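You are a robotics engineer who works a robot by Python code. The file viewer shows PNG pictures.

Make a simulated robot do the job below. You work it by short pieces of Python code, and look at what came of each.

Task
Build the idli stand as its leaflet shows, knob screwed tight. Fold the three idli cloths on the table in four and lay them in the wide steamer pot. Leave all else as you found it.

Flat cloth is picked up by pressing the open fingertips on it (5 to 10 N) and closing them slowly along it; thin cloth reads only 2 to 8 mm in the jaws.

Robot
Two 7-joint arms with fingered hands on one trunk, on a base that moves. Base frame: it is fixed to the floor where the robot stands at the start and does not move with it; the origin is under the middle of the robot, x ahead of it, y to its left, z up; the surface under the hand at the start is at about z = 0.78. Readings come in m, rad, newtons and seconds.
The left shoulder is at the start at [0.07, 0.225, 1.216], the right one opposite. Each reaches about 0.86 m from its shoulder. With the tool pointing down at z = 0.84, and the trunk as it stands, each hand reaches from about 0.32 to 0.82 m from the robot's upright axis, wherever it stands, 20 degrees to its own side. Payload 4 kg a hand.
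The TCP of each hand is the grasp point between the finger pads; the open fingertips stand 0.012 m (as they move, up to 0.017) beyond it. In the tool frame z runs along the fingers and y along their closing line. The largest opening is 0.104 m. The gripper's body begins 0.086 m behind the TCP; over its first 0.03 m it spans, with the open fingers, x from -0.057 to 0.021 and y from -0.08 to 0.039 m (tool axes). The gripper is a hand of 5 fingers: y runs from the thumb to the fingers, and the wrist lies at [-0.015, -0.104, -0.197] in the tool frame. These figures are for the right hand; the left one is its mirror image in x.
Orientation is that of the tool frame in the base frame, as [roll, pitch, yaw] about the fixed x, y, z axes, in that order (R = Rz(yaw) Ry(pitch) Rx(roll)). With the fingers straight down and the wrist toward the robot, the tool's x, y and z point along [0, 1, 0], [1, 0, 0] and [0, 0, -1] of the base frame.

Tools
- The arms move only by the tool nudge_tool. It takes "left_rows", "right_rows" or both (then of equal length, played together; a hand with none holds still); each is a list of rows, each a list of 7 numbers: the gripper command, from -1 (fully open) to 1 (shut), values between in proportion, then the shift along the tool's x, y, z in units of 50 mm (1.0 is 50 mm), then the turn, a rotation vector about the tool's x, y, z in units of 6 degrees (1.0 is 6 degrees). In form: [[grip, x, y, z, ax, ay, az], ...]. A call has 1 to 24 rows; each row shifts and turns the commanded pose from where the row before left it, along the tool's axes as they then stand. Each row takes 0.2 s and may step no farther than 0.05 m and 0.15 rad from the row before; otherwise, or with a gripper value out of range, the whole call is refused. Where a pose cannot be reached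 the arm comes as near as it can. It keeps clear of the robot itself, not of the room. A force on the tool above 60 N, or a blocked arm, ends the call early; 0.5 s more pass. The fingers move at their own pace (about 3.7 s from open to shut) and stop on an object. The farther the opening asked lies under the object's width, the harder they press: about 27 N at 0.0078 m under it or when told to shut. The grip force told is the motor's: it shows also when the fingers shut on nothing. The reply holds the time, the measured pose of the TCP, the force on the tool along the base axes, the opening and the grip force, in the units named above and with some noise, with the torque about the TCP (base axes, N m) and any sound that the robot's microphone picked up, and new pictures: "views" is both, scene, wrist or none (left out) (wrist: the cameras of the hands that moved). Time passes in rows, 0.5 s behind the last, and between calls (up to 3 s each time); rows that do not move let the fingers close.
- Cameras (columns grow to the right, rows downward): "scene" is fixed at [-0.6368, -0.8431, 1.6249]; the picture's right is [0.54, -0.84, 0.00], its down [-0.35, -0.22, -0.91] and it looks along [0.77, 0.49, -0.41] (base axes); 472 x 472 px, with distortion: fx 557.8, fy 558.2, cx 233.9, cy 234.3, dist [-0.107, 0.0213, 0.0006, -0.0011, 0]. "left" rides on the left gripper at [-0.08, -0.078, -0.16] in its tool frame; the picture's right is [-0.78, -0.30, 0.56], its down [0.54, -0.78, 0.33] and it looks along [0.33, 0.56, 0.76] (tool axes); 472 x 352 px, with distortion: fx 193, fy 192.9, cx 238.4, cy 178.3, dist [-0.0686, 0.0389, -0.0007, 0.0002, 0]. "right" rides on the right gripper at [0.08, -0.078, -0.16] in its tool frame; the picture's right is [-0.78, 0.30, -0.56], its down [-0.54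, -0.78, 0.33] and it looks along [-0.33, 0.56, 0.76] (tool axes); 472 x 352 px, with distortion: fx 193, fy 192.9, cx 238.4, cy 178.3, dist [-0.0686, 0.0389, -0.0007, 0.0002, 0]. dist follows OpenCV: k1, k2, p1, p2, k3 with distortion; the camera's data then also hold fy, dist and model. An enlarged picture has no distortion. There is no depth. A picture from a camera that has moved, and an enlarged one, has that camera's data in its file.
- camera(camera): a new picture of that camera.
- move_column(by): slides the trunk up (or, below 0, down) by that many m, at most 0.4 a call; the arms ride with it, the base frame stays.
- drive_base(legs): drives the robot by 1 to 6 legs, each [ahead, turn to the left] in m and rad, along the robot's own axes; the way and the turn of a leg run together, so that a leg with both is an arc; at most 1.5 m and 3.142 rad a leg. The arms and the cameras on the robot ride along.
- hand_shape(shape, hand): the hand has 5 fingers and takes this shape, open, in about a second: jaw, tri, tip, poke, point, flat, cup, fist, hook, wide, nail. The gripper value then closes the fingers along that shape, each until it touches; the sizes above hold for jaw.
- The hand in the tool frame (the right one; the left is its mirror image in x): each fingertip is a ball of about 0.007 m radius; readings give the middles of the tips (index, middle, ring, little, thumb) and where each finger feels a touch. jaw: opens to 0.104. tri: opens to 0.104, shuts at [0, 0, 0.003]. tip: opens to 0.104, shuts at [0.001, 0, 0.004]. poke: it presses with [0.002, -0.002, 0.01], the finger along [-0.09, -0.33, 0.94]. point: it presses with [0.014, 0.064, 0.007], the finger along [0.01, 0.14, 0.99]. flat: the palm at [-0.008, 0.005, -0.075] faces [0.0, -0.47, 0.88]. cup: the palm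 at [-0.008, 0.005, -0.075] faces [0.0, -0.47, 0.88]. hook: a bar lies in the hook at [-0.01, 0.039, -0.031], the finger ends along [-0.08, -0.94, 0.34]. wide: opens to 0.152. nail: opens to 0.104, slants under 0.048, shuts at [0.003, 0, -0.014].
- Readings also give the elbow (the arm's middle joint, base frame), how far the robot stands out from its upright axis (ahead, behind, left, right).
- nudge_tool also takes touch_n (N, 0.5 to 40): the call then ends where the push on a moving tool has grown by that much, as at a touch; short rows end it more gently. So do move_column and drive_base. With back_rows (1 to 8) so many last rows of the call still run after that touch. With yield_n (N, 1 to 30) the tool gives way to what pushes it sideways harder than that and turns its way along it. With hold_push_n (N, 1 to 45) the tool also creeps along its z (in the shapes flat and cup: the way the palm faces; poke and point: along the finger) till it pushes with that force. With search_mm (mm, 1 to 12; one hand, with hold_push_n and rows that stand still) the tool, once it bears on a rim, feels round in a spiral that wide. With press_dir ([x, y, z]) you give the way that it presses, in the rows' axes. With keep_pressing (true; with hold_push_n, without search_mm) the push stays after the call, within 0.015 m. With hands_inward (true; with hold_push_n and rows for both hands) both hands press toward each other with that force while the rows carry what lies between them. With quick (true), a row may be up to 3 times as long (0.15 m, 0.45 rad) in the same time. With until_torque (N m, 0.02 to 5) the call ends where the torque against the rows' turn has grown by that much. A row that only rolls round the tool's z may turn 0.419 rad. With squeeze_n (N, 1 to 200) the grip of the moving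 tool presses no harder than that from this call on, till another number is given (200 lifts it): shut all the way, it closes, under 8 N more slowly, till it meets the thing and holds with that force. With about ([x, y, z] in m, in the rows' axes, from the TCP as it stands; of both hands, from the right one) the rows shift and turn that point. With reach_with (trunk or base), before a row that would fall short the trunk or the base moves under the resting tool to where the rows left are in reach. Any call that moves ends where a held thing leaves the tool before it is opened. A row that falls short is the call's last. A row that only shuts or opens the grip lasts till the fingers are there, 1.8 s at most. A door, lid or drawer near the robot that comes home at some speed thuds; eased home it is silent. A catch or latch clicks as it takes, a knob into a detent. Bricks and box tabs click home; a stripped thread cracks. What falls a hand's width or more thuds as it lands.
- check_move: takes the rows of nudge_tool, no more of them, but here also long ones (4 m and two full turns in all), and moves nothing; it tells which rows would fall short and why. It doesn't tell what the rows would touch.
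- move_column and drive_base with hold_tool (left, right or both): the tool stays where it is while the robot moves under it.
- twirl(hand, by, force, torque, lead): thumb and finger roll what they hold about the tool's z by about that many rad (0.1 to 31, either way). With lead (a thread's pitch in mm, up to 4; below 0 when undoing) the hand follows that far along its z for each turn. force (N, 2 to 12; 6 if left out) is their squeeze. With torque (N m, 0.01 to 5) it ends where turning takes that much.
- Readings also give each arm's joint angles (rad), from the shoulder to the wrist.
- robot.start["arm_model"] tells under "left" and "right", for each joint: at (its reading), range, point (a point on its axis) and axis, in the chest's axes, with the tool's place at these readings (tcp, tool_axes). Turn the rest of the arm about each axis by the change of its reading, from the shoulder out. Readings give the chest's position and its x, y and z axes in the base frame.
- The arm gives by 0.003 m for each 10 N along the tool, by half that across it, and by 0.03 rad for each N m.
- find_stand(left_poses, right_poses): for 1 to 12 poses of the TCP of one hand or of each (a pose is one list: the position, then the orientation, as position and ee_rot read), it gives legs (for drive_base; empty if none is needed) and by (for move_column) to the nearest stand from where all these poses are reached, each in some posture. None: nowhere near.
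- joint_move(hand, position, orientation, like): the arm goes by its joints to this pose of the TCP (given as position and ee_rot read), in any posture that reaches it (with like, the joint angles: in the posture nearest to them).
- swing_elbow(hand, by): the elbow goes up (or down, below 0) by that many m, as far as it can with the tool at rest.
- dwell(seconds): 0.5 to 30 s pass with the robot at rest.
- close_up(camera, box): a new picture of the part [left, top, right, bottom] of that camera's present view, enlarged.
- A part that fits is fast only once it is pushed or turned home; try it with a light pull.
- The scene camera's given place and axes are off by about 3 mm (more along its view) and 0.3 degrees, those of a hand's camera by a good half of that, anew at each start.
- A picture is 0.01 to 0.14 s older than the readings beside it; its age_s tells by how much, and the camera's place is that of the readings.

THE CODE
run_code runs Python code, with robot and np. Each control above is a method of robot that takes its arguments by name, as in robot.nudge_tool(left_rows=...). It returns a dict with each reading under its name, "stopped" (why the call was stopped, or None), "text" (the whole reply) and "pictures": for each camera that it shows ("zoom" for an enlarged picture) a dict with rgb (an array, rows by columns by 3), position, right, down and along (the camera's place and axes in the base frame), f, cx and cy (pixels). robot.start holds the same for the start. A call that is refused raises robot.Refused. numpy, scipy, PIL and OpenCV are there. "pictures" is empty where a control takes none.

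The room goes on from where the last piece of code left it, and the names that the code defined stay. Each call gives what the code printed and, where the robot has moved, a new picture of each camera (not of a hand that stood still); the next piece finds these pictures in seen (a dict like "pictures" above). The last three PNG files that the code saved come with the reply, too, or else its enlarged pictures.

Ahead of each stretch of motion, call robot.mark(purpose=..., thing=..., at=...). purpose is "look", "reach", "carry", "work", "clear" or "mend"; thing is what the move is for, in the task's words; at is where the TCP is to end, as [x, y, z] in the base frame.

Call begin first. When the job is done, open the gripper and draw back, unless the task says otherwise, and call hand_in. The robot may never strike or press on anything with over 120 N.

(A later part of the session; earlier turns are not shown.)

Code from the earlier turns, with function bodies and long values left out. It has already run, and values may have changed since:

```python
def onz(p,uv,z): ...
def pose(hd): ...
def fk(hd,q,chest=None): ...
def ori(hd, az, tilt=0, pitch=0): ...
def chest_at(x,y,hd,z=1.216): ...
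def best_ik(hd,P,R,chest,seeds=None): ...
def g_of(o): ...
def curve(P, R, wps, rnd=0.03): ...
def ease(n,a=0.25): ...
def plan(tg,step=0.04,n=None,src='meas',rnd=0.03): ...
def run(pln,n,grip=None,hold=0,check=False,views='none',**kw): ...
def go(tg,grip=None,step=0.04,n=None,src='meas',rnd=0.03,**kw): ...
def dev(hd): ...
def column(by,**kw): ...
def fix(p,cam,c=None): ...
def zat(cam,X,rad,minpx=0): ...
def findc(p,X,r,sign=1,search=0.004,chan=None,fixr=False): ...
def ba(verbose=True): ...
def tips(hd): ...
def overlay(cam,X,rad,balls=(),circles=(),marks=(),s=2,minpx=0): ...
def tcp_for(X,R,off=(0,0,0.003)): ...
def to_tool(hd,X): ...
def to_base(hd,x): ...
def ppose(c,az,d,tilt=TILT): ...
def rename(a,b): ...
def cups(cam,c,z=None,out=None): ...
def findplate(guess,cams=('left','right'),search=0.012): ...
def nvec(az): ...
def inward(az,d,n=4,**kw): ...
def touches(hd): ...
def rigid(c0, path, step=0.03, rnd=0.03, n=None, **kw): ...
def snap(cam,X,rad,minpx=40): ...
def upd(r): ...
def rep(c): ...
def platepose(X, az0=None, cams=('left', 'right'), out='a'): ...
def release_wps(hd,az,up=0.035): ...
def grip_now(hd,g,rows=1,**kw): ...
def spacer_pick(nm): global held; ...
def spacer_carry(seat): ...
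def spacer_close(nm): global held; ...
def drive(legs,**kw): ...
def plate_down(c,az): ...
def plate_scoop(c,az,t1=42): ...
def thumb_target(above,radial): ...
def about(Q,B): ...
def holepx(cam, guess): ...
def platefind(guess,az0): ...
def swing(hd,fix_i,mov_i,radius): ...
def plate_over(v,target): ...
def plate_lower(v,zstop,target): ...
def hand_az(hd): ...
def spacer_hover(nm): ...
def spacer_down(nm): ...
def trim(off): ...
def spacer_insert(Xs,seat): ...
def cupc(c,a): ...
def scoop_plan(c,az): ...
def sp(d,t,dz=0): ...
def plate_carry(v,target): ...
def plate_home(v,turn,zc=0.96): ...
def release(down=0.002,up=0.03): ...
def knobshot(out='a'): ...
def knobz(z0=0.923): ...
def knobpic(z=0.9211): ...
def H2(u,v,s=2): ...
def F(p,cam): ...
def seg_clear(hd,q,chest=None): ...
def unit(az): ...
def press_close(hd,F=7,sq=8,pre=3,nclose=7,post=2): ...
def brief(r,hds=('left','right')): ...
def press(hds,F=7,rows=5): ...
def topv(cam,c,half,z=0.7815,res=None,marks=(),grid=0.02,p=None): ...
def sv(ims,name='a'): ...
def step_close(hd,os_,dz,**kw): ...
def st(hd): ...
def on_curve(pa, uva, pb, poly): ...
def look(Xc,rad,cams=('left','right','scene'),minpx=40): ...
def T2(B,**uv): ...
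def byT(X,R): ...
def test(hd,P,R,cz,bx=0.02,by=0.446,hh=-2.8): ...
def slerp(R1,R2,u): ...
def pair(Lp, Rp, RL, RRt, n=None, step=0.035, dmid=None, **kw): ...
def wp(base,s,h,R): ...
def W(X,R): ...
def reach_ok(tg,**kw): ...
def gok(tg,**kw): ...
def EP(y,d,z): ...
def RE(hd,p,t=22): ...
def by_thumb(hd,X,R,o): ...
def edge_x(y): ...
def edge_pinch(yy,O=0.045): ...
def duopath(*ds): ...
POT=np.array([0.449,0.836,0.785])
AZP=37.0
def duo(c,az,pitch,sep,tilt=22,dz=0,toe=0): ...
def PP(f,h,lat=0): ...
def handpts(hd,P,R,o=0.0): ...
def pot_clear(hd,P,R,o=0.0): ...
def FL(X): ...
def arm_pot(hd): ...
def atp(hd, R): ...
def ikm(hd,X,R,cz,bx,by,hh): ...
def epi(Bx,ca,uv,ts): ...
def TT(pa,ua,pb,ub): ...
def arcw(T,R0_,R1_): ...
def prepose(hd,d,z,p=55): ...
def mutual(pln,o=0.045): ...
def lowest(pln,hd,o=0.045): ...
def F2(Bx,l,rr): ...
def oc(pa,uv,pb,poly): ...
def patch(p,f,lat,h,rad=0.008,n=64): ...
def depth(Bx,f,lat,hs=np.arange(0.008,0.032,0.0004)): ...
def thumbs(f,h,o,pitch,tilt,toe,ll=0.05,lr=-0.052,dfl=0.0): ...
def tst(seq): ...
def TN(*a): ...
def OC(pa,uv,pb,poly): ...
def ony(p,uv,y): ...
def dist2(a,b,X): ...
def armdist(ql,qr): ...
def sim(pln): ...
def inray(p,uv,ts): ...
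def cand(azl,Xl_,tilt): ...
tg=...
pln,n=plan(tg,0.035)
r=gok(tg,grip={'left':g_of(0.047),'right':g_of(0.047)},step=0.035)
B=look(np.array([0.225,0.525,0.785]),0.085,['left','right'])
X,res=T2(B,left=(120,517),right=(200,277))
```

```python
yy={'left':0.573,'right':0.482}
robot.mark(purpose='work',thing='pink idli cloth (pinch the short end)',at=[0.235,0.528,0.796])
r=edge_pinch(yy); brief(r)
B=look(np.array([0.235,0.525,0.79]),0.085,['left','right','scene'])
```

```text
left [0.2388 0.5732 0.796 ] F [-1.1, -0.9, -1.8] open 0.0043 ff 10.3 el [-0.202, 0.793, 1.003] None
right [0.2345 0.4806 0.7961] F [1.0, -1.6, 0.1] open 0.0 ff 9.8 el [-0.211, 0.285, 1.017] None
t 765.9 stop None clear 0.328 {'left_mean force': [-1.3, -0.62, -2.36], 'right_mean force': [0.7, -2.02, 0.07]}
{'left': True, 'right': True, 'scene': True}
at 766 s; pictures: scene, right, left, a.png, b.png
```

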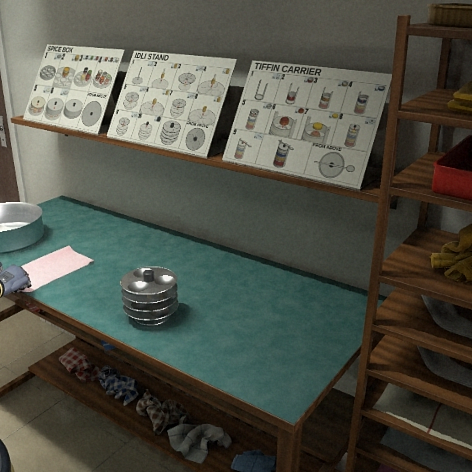

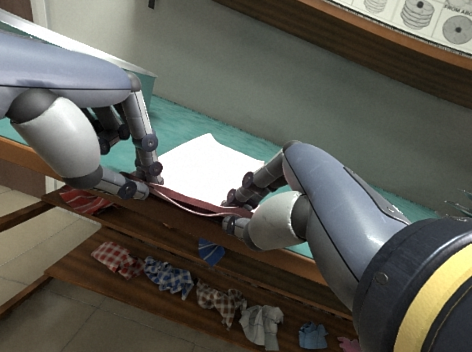

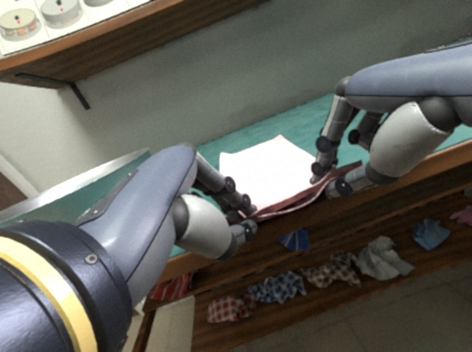

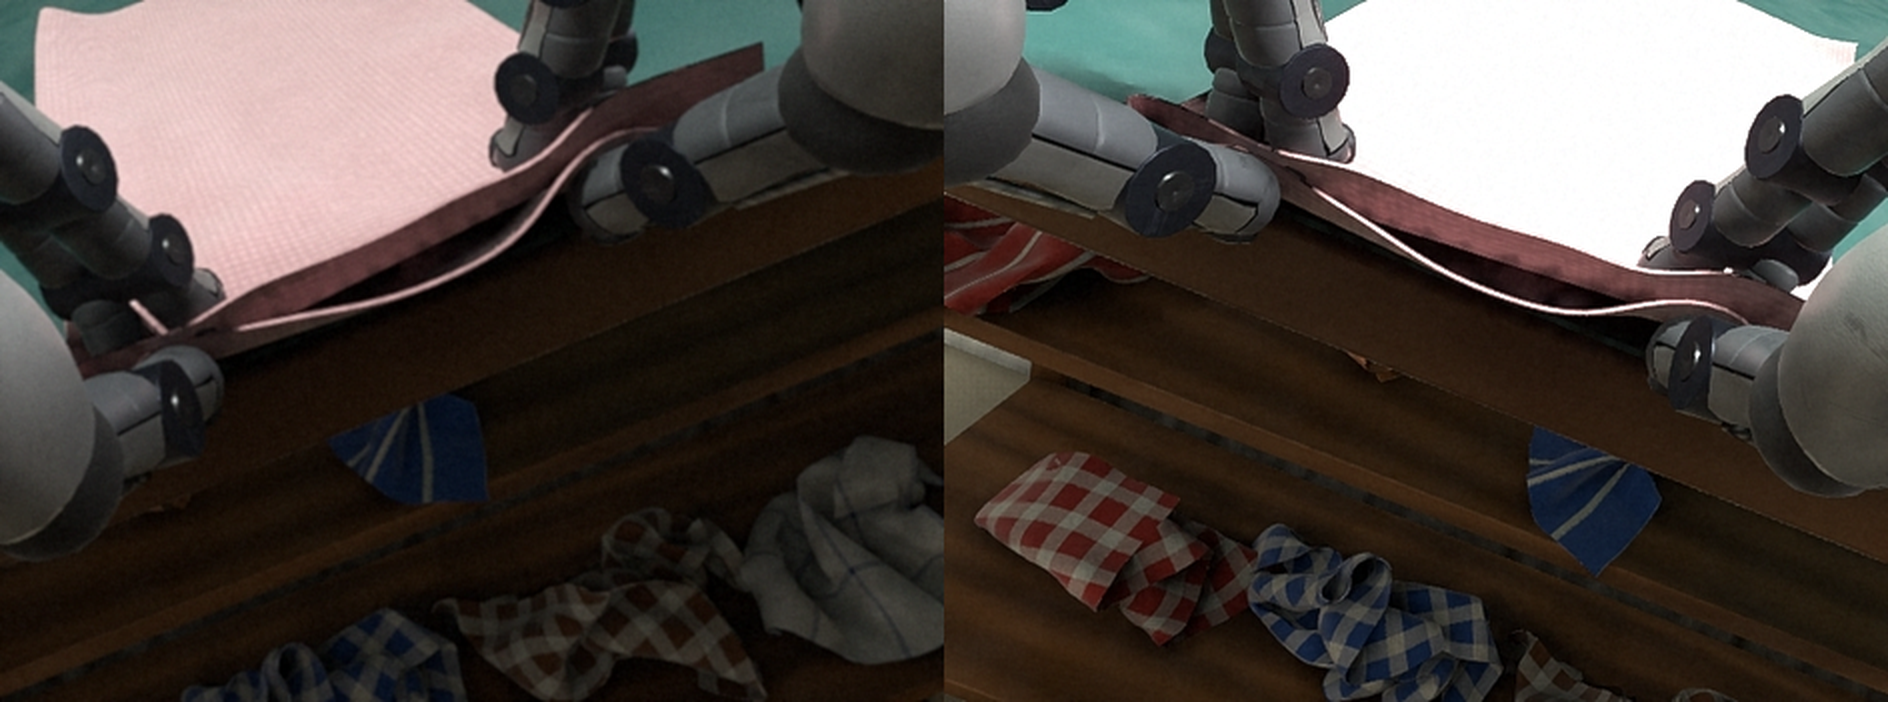

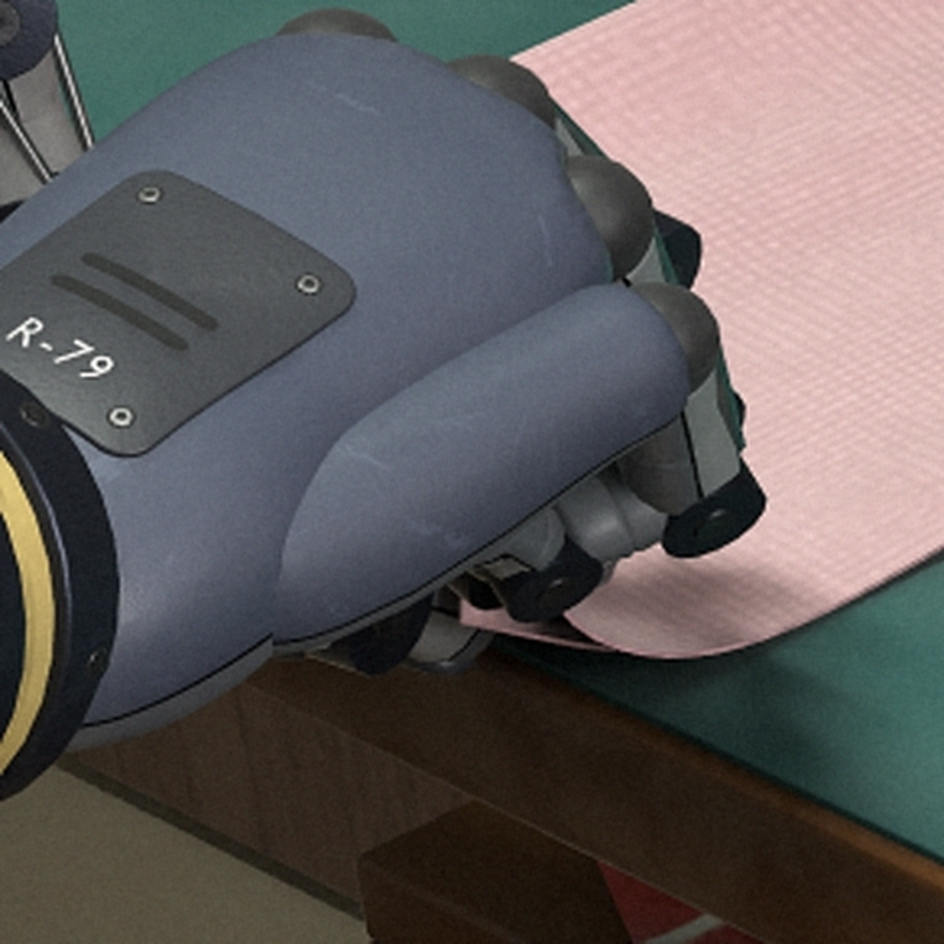

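```python
SEP=0.093; Ls=0.275
ch=chest_at(-0.066,0.63,np.degrees(0.55),1.313)
for d in [duo(PP(0.095,Ls+0.05),AZP,10,SEP,16,toe=8),duo(PP(-0.085,Ls-0.11),AZP,8,SEP,15,toe=11),duo(PP(0.04,0.05),AZP,0,SEP,12,toe=16)]:
    for hd in d:
        q,e,m=best_ik(hd,d[hd][0],d[hd][1],ch); print(hd,round(e,4),round(m,2),q.round(2),fk(hd,q,ch)[2][3].round(2))
tg=duopath(duo([0.26,0.526,0.86],-3,30,SEP),duo([0.39,0.522,1.04],-3,18,SEP,21,toe=2),duo([0.45,0.52,1.182],2,12,SEP,19,toe=6))
robot.mark(purpose='carry',thing='pink idli cloth (to the steamer pot)',at=[0.45,0.52,1.182])
r=gok(tg,step=0.03); brief(r)
B=look(np.array([0.45,0.52,1.04]),0.16,['left','right','scene'])
```

```text
left 0.0 0.74 [ 1.3   0.34 -1.32  1.6   0.64 -1.18  1.31] [0.09 1.1  1.23]
right 0.0 0.85 [ 1.16  0.75 -1.09  1.66  1.03 -0.95  0.7 ] [0.42 0.42 1.22]
left 0.0 0.53 [ 0.55  0.31 -1.15  1.99  0.02 -1.35  1.25] [-0.02  1.02  1.04]
right 0.0 0.39 [ 0.41  0.96 -0.86  2.12  0.56 -0.82  0.85] [0.33 0.3  1.13]
left 0.0 0.6 [ 0.78  0.2  -1.24  1.24  0.39 -0.87  1.03] [0.05 1.02 1.08]
right 0.0 0.95 [ 0.64  0.55 -0.94  1.33  0.88 -0.75  0.26] [0.35 0.44 1.09]
left [0.4466 0.5673 1.1846] F [-0.1, -4.0, 0.5] open 0.0 ff 10.1 el [0.195, 0.882, 1.163] None
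right [0.451  0.4718 1.1841] F [-0.2, 3.1, -0.9] open 0.0 ff 9.9 el [0.142, 0.278, 1.107] None
t 773.0 stop None clear 0.232 {}
{'left': True, 'right': True, 'scene': True}
at 774 s; pictures: scene, right, left, a.png, b.png
```

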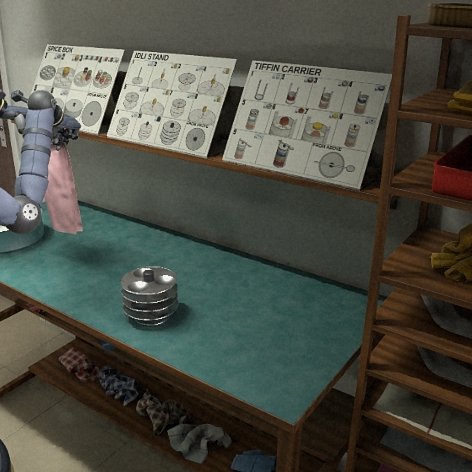

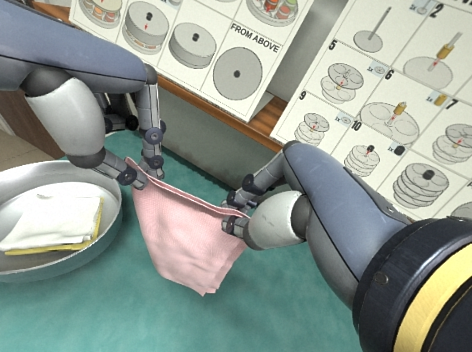

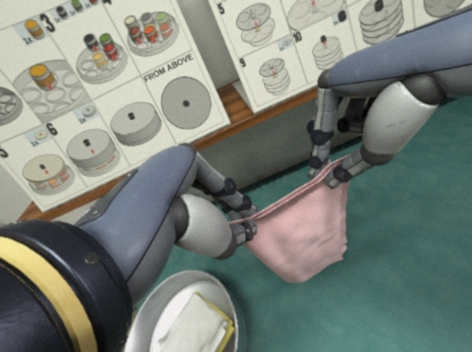

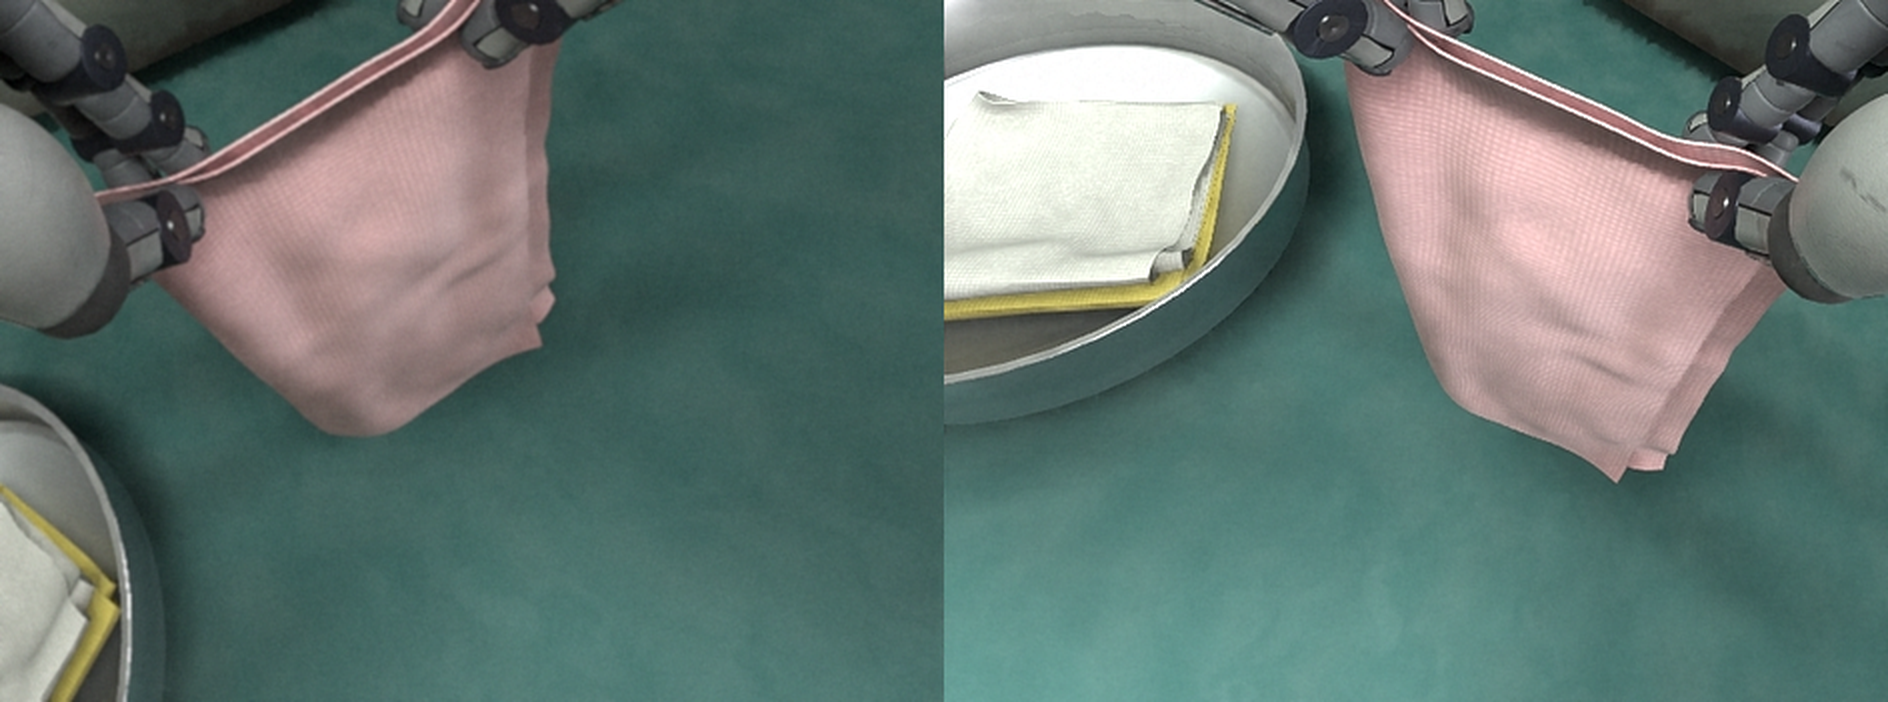

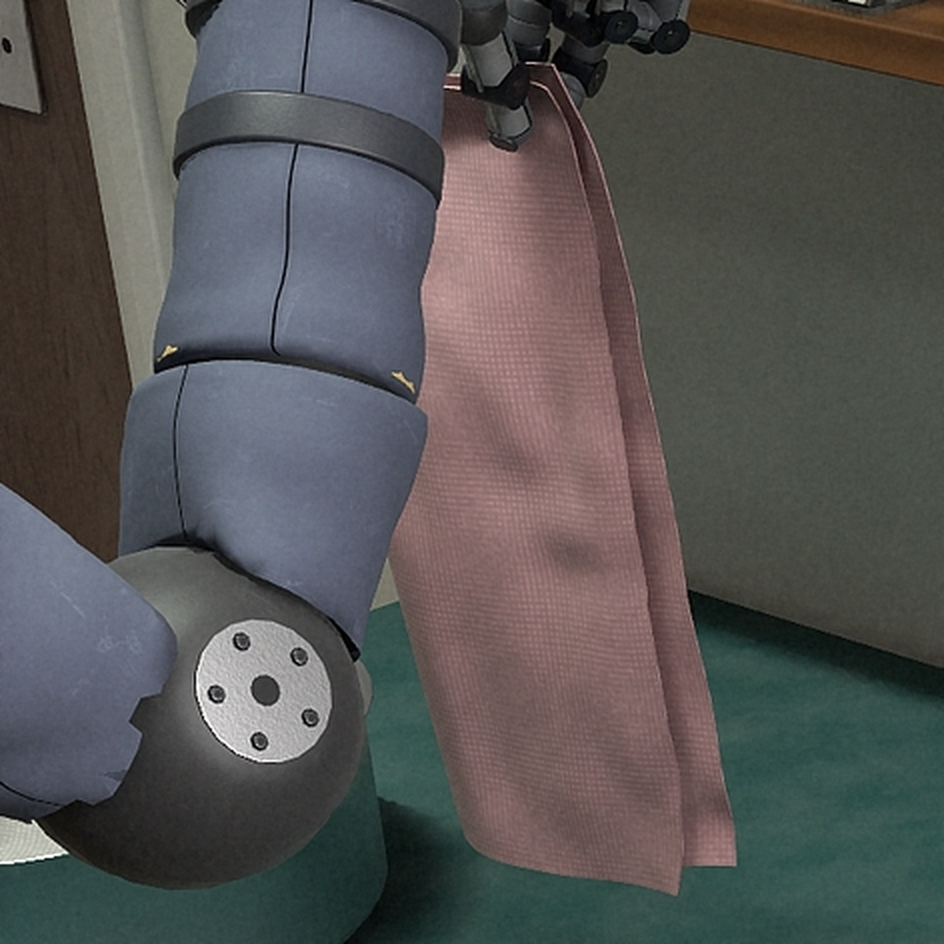

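```python
import inspect
print(SEP, Ls, POT, AZP)
print(pose('left'), pose('right'))
```

```text
0.093 0.275 [0.449 0.836 0.785] 37.0
(array([0.4466, 0.5673, 1.1846]), array([[ 0.1302,  0.9759,  0.175 ],
       [ 0.939 , -0.0647, -0.3378],
       [-0.3184,  0.2083, -0.9248]])) (array([0.451 , 0.4718, 1.1841]), array([[-0.1993,  0.9689,  0.1465],
       [ 0.9251,  0.1368,  0.3541],
       [ 0.3231,  0.2061, -0.9236]]))
at 774 s; pictures: none, as the robot has not moved
```

```python
B=look([0.46,0.515,1.03],0.2)
```

```text
{'left': True, 'right': True, 'scene': True}
at 774 s; pictures: a.png, b.png
```

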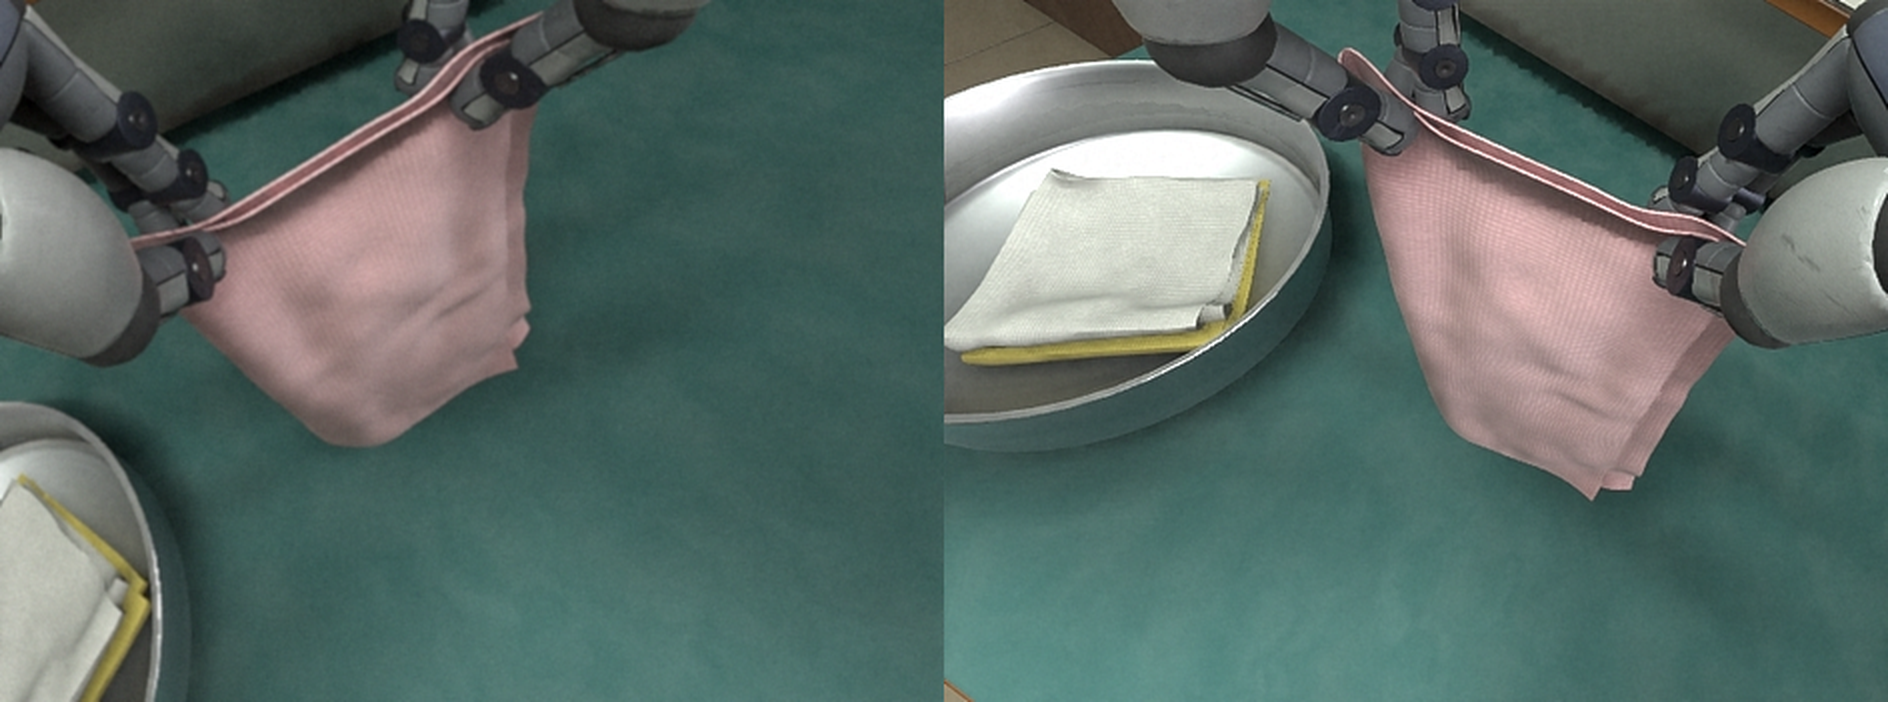

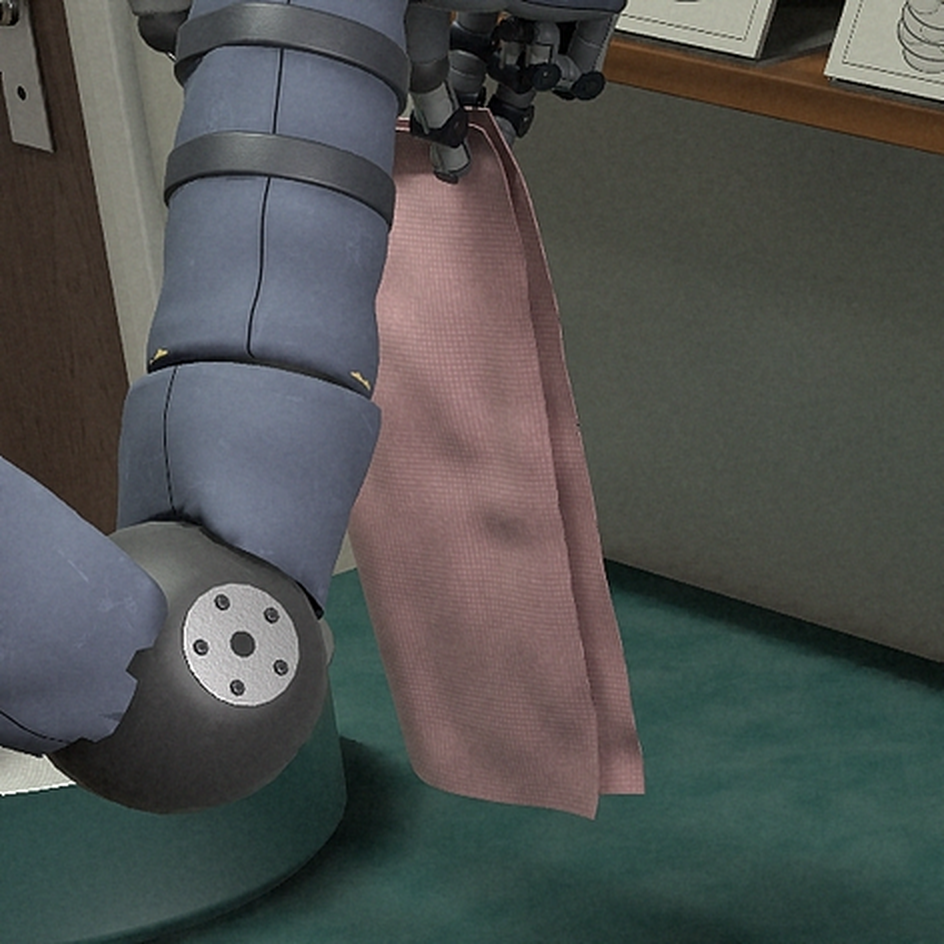

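```python
print(T2(B,left=(517,369),right=(1593-944,500),scene=(596,820)))
print(T2(B,right=(1633-944,489),scene=(644,794)))
print(T2(B,right=(1452-944,432),scene=(420,778)))
print(T2(B,left=(350,446),right=(1452-944,432),scene=(420,778)))
print(T2(B,left=(537,16),scene=(488,108)))
print(pose('left')[0],pose('right')[0])
```

```text
(array([0.4428, 0.4399, 0.8973]), [[-0.0, -1.0], [-0.2, 0.1], [-0.9, 0.5]])
(array([0.4557, 0.4214, 0.9097]), [[-0.4, 0.3], [0.6, -0.3]])
(array([0.4358, 0.538 , 0.8965]), [[-0.8, 0.4], [1.2, -0.3]])
(array([0.4411, 0.5457, 0.8916]), [[6.3, 0.4], [-3.4, -5.5], [0.7, 1.0]])
(array([0.4443, 0.4517, 1.2004]), [[-0.3, -2.4], [-1.1, 1.4]])
[0.4466 0.5673 1.1846] [0.451  0.4718 1.1841]
at 774 s; pictures: none, as the robot has not moved
```

```python
Ls=0.287; SEP=0.092; la=0.002
robot.mark(purpose='carry',thing='pink idli cloth to the steamer pot',at=[float(x) for x in PP(0.095,Ls+0.045,la)])
r=drive([[0.10,0.55]])
brief(r)
print(FL(pose('left')[0]),FL(pose('right')[0]))
tg=duopath(duo(PP(0.095,Ls+0.045,la),AZP,10,SEP,16,dz=0.007,toe=8))
print(reach_ok(tg,step=0.02))
pln,n=plan(tg,0.02); print(n,mutual(pln,0))
```

```text
base [-0.0643, 0.6257, 0.542] None
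left [0.4725 0.9156 1.1854] F [1.0, -3.5, 0.4] open 0.0 ff 10.2 el [0.094, 1.055, 1.163] None
right [0.5264 0.8359 1.1851] F [-2.8, 1.4, 0.3] open 0.0 ff 10.1 el [0.364, 0.511, 1.108] None
t 776.3 stop None clear 0.359 {}
[0.0667 0.0494 0.4004] [ 0.0618 -0.0467  0.4001]
True
5 [0.021 0.018 0.014 0.011 0.009]
at 777 s; pictures: scene, right, left
```

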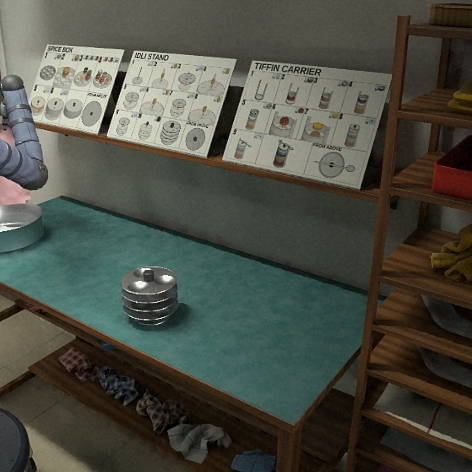

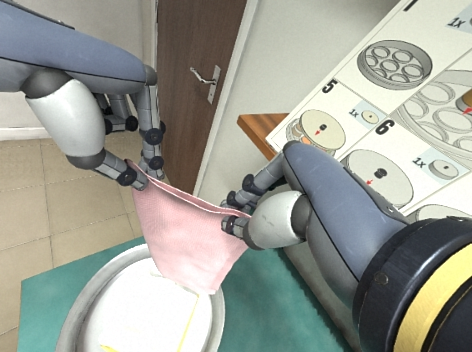

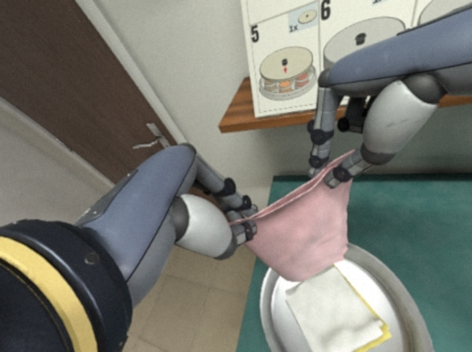

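```python
r=gok(tg,step=0.02); brief(r)
print(FL(pose('left')[0]),FL(pose('right')[0]))
B=look(PP(0.06,0.08),0.15)
```

```text
left [0.4952 0.9336 1.1228] F [-1.0, -2.6, 0.8] open 0.0 ff 9.4 el [0.092, 1.044, 1.147] None
right [0.5517 0.859  1.1162] F [-1.3, -0.5, -1.3] open 0.0 ff 10.5 el [0.356, 0.512, 1.098] None
t 779.8 stop None clear 0.357 {}
[0.0956 0.0501 0.3378] [ 0.0959 -0.0434  0.3312]
{'left': True, 'right': True, 'scene': True}
at 780 s; pictures: scene, right, left, a.png, b.png
```

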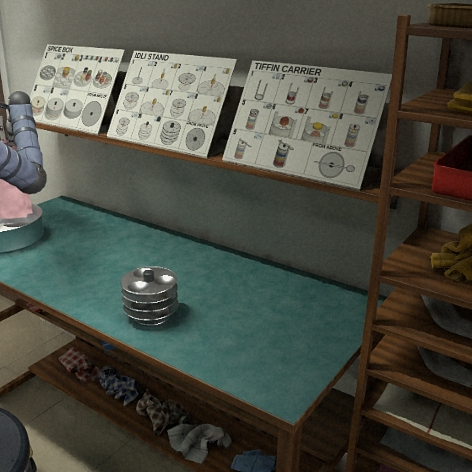

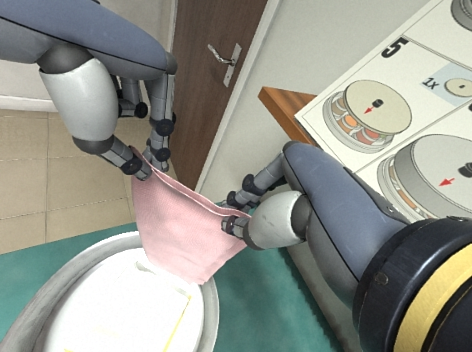

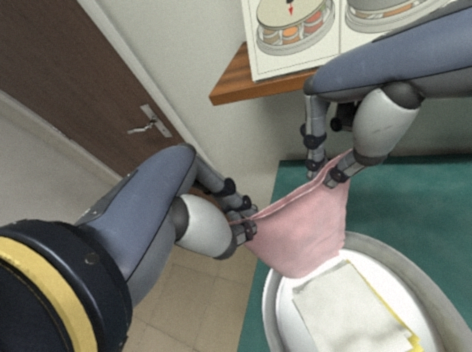

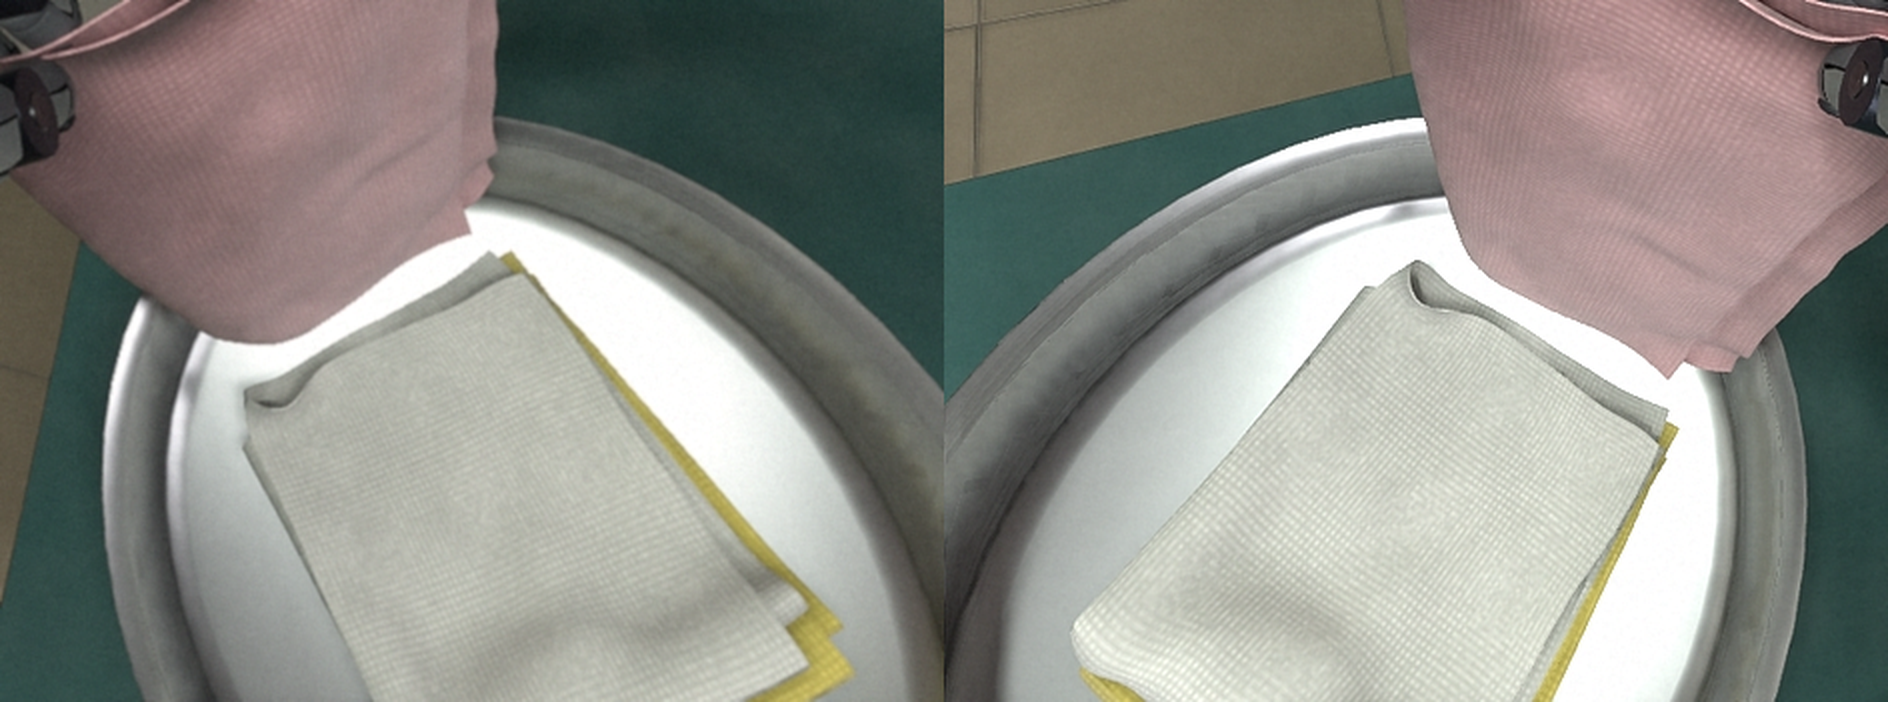

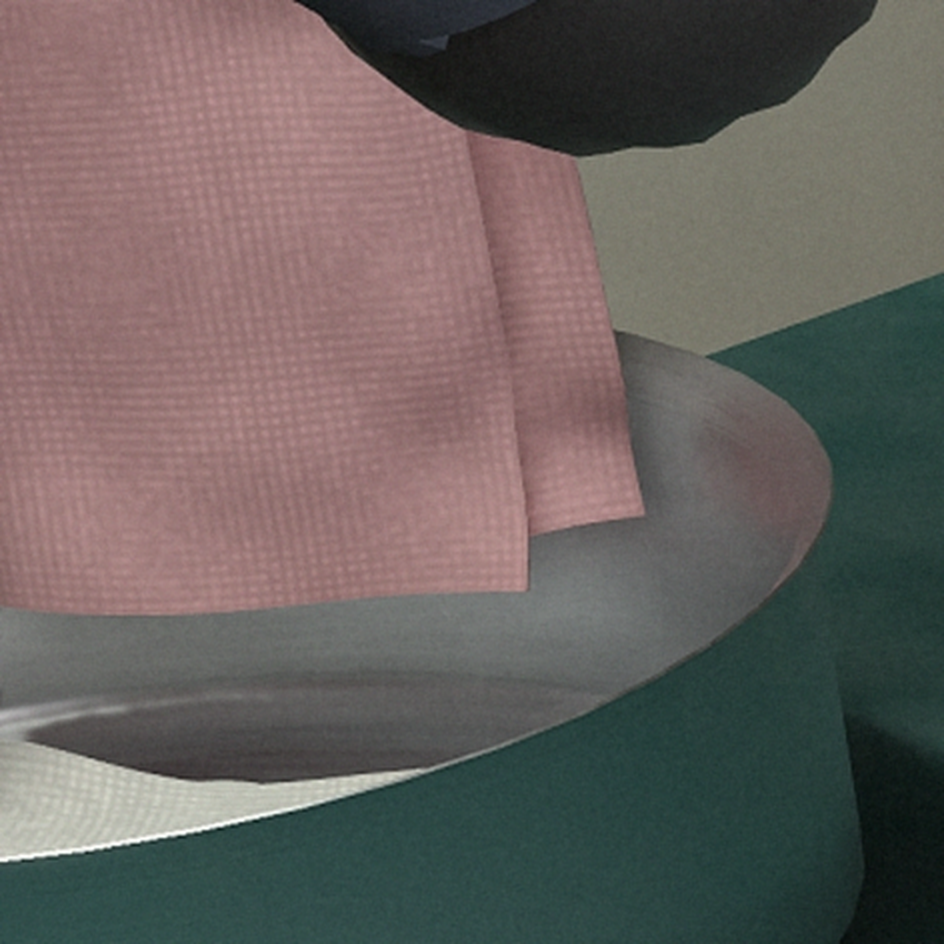

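```python
X,res=T2(B,left=(472,234),right=(1669-944,379),scene=(528,590)); print(FL(X),res)
X,res=T2(B,left=(487,193),right=(1732-944,372),scene=(644,515)); print(FL(X),res)
X,res=T2(B,left=(250,341),right=(1480-944,272)); print(FL(X),res)
X,res=T2(B,left=(490,251),right=(1669-944,409)); print('white far right',FL(X),res)
X,res=T2(B,left=(245,391),right=(1417-944,260)); print('white far left',FL(X),res)
```

```text
[ 0.0839 -0.0608  0.0455] [[-0.6, -0.8], [-0.0, 0.9], [-0.9, 0.2]]
[ 0.0949 -0.08    0.0551] [[2.1, -5.9], [-3.4, 0.8], [-5.6, 3.4]]
[ 0.117   0.0502 -0.087 ] [[2.6, 3.6], [2.2, -4.0]]
white far right [ 0.0818 -0.0697  0.01  ] [[-0.3, -0.4], [-0.3, 0.5]]
white far left [0.0787 0.0601 0.0282] [[-0.1, -0.3], [-0.2, 0.2]]
at 780 s; pictures: none, as the robot has not moved
```

```python
la=0.002
tg=duopath(duo(PP(0.085,Ls+0.014,la),AZP,9,SEP,15,dz=0.007,toe=10),duo(PP(0.038,Ls-0.003,la),AZP,8,SEP,15,dz=0.006,toe=11),duo(PP(-0.083,Ls-0.116,la),AZP,8,SEP,15,dz=0.006,toe=11))
pln,n=plan(tg,0.02,rnd=0.02); print(n,mutual(pln,0).min())
print([pot_clear(hd,*pln[hd][2][-1],0) for hd in pln])
assert mutual(pln,0).min()>=0
robot.mark(purpose='work',thing='pink idli cloth: lay lower half in the steamer pot',at=[float(x) for x in PP(-0.083,Ls-0.116,la)])
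r=gok(tg,step=0.02,rnd=0.02); brief(r)
print(FL(pose('left')[0]),FL(pose('right')[0]))
B=look(PP(0.0,0.04),0.14)
```

```text
16 0.008
[(np.float64(0.0835), 16), (np.float64(0.0785), 16)]
left [0.3532 0.8249 0.9617] F [0.7, -2.3, -0.9] open 0.0 ff 10.1 el [-0.022, 1.019, 1.044] None
right [0.4089 0.7495 0.9571] F [-0.9, 0.1, -0.6] open 0.0 ff 9.8 el [0.216, 0.362, 1.021] None
t 783.8 stop None clear 0.213 {}
[-0.0832  0.0488  0.1767] [-0.0841 -0.0449  0.1721]
{'left': True, 'right': True, 'scene': True}
at 784 s; pictures: scene, right, left, a.png, b.png
```

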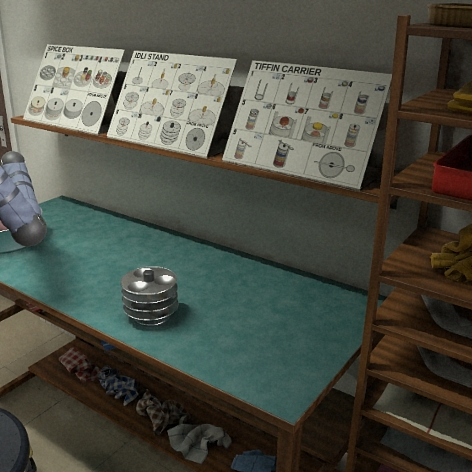

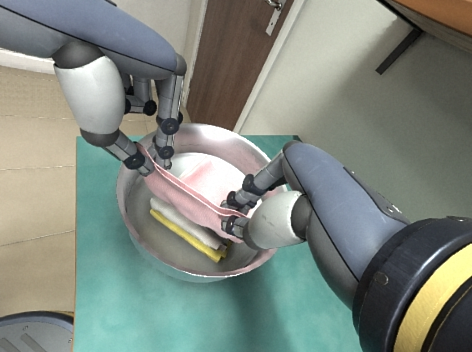

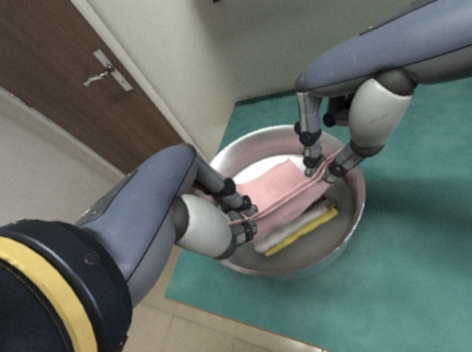

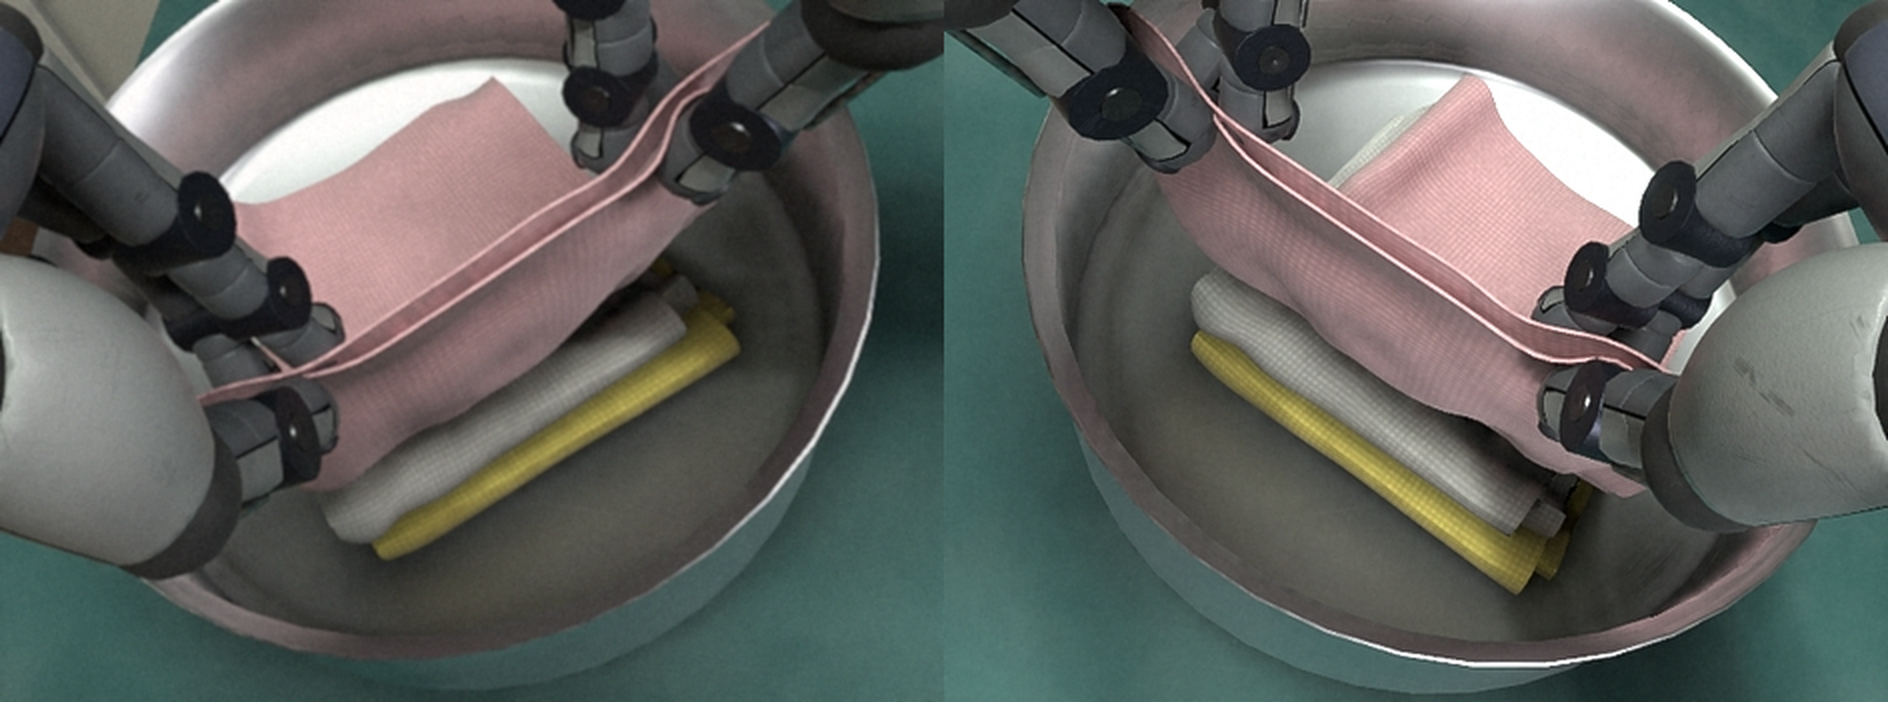

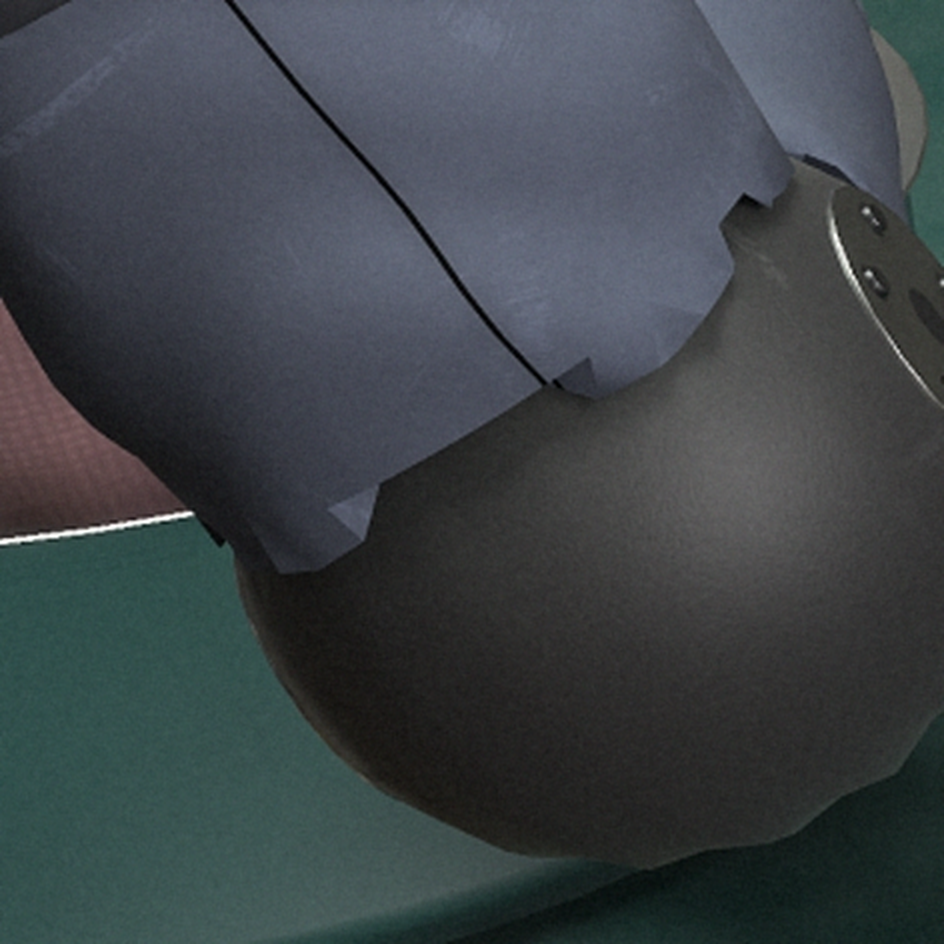

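```python
for cam,uv in [('left',(493,77)),('left',(420,115)),('left',(350,168)),('left',(270,203)),('left',(575,170)),('right',(1480-944,77)),('right',(1462-944,76)),('right',(1510-944,135)),('right',(1570-944,190)),('right',(1630-944,232)),('right',(1345-944,187)),('right',(1678-944,338))]:
    print(cam,uv,[FL(onz(B[cam],H2(*uv),0.785+h))[:2] for h in (0.018,0.026,0.035)])
# top edge
Pl,Pr=pose('left')[0],pose('right')[0]
X,res=T2(B,left=(205,398),right=(1125-944,8)); print(FL(X),res)
B2=look((Pl+Pr)/2,0.085,cams=('left','right'))
```

```text
left (493, 77) [array([ 0.0754, -0.0841]), array([ 0.0688, -0.0812]), array([ 0.0614, -0.0779])]
left (420, 115) [array([ 0.0803, -0.0484]), array([ 0.0736, -0.0463]), array([ 0.0661, -0.044 ])]
left (350, 168) [array([ 0.0771, -0.0089]), array([ 0.0705, -0.0079]), array([ 0.063 , -0.0067])]
left (270, 203) [array([0.0858, 0.0293]), array([0.079 , 0.0294]), array([0.0713, 0.0295])]
left (575, 170) [array([ 0.0121, -0.0788]), array([ 0.0071, -0.076 ]), array([ 0.0015, -0.0729])]
right (536, 77) [array([0.1044, 0.056 ]), array([0.097 , 0.0539]), array([0.0885, 0.0514])]
right (518, 76) [array([0.0987, 0.0624]), array([0.0913, 0.0601]), array([0.0831, 0.0575])]
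right (566, 135) [array([0.0849, 0.0277]), array([0.0779, 0.0262]), array([0.07  , 0.0246])]
right (626, 190) [array([ 0.0774, -0.0088]), array([ 0.0706, -0.0093]), array([ 0.063 , -0.0099])]
right (686, 232) [array([ 0.0764, -0.0414]), array([ 0.0696, -0.0411]), array([ 0.062 , -0.0407])]
right (401, 187) [array([0.0136, 0.0645]), array([0.0084, 0.0622]), array([0.0026, 0.0595])]
right (734, 338) [array([ 0.0425, -0.082 ]), array([ 0.0366, -0.0807]), array([ 0.03  , -0.0792])]
[-0.0982  0.0606  0.1992] [[-0.3, -0.5], [-0.4, 0.4]]
{'left': True, 'right': True}
at 784 s; pictures: a.png
```

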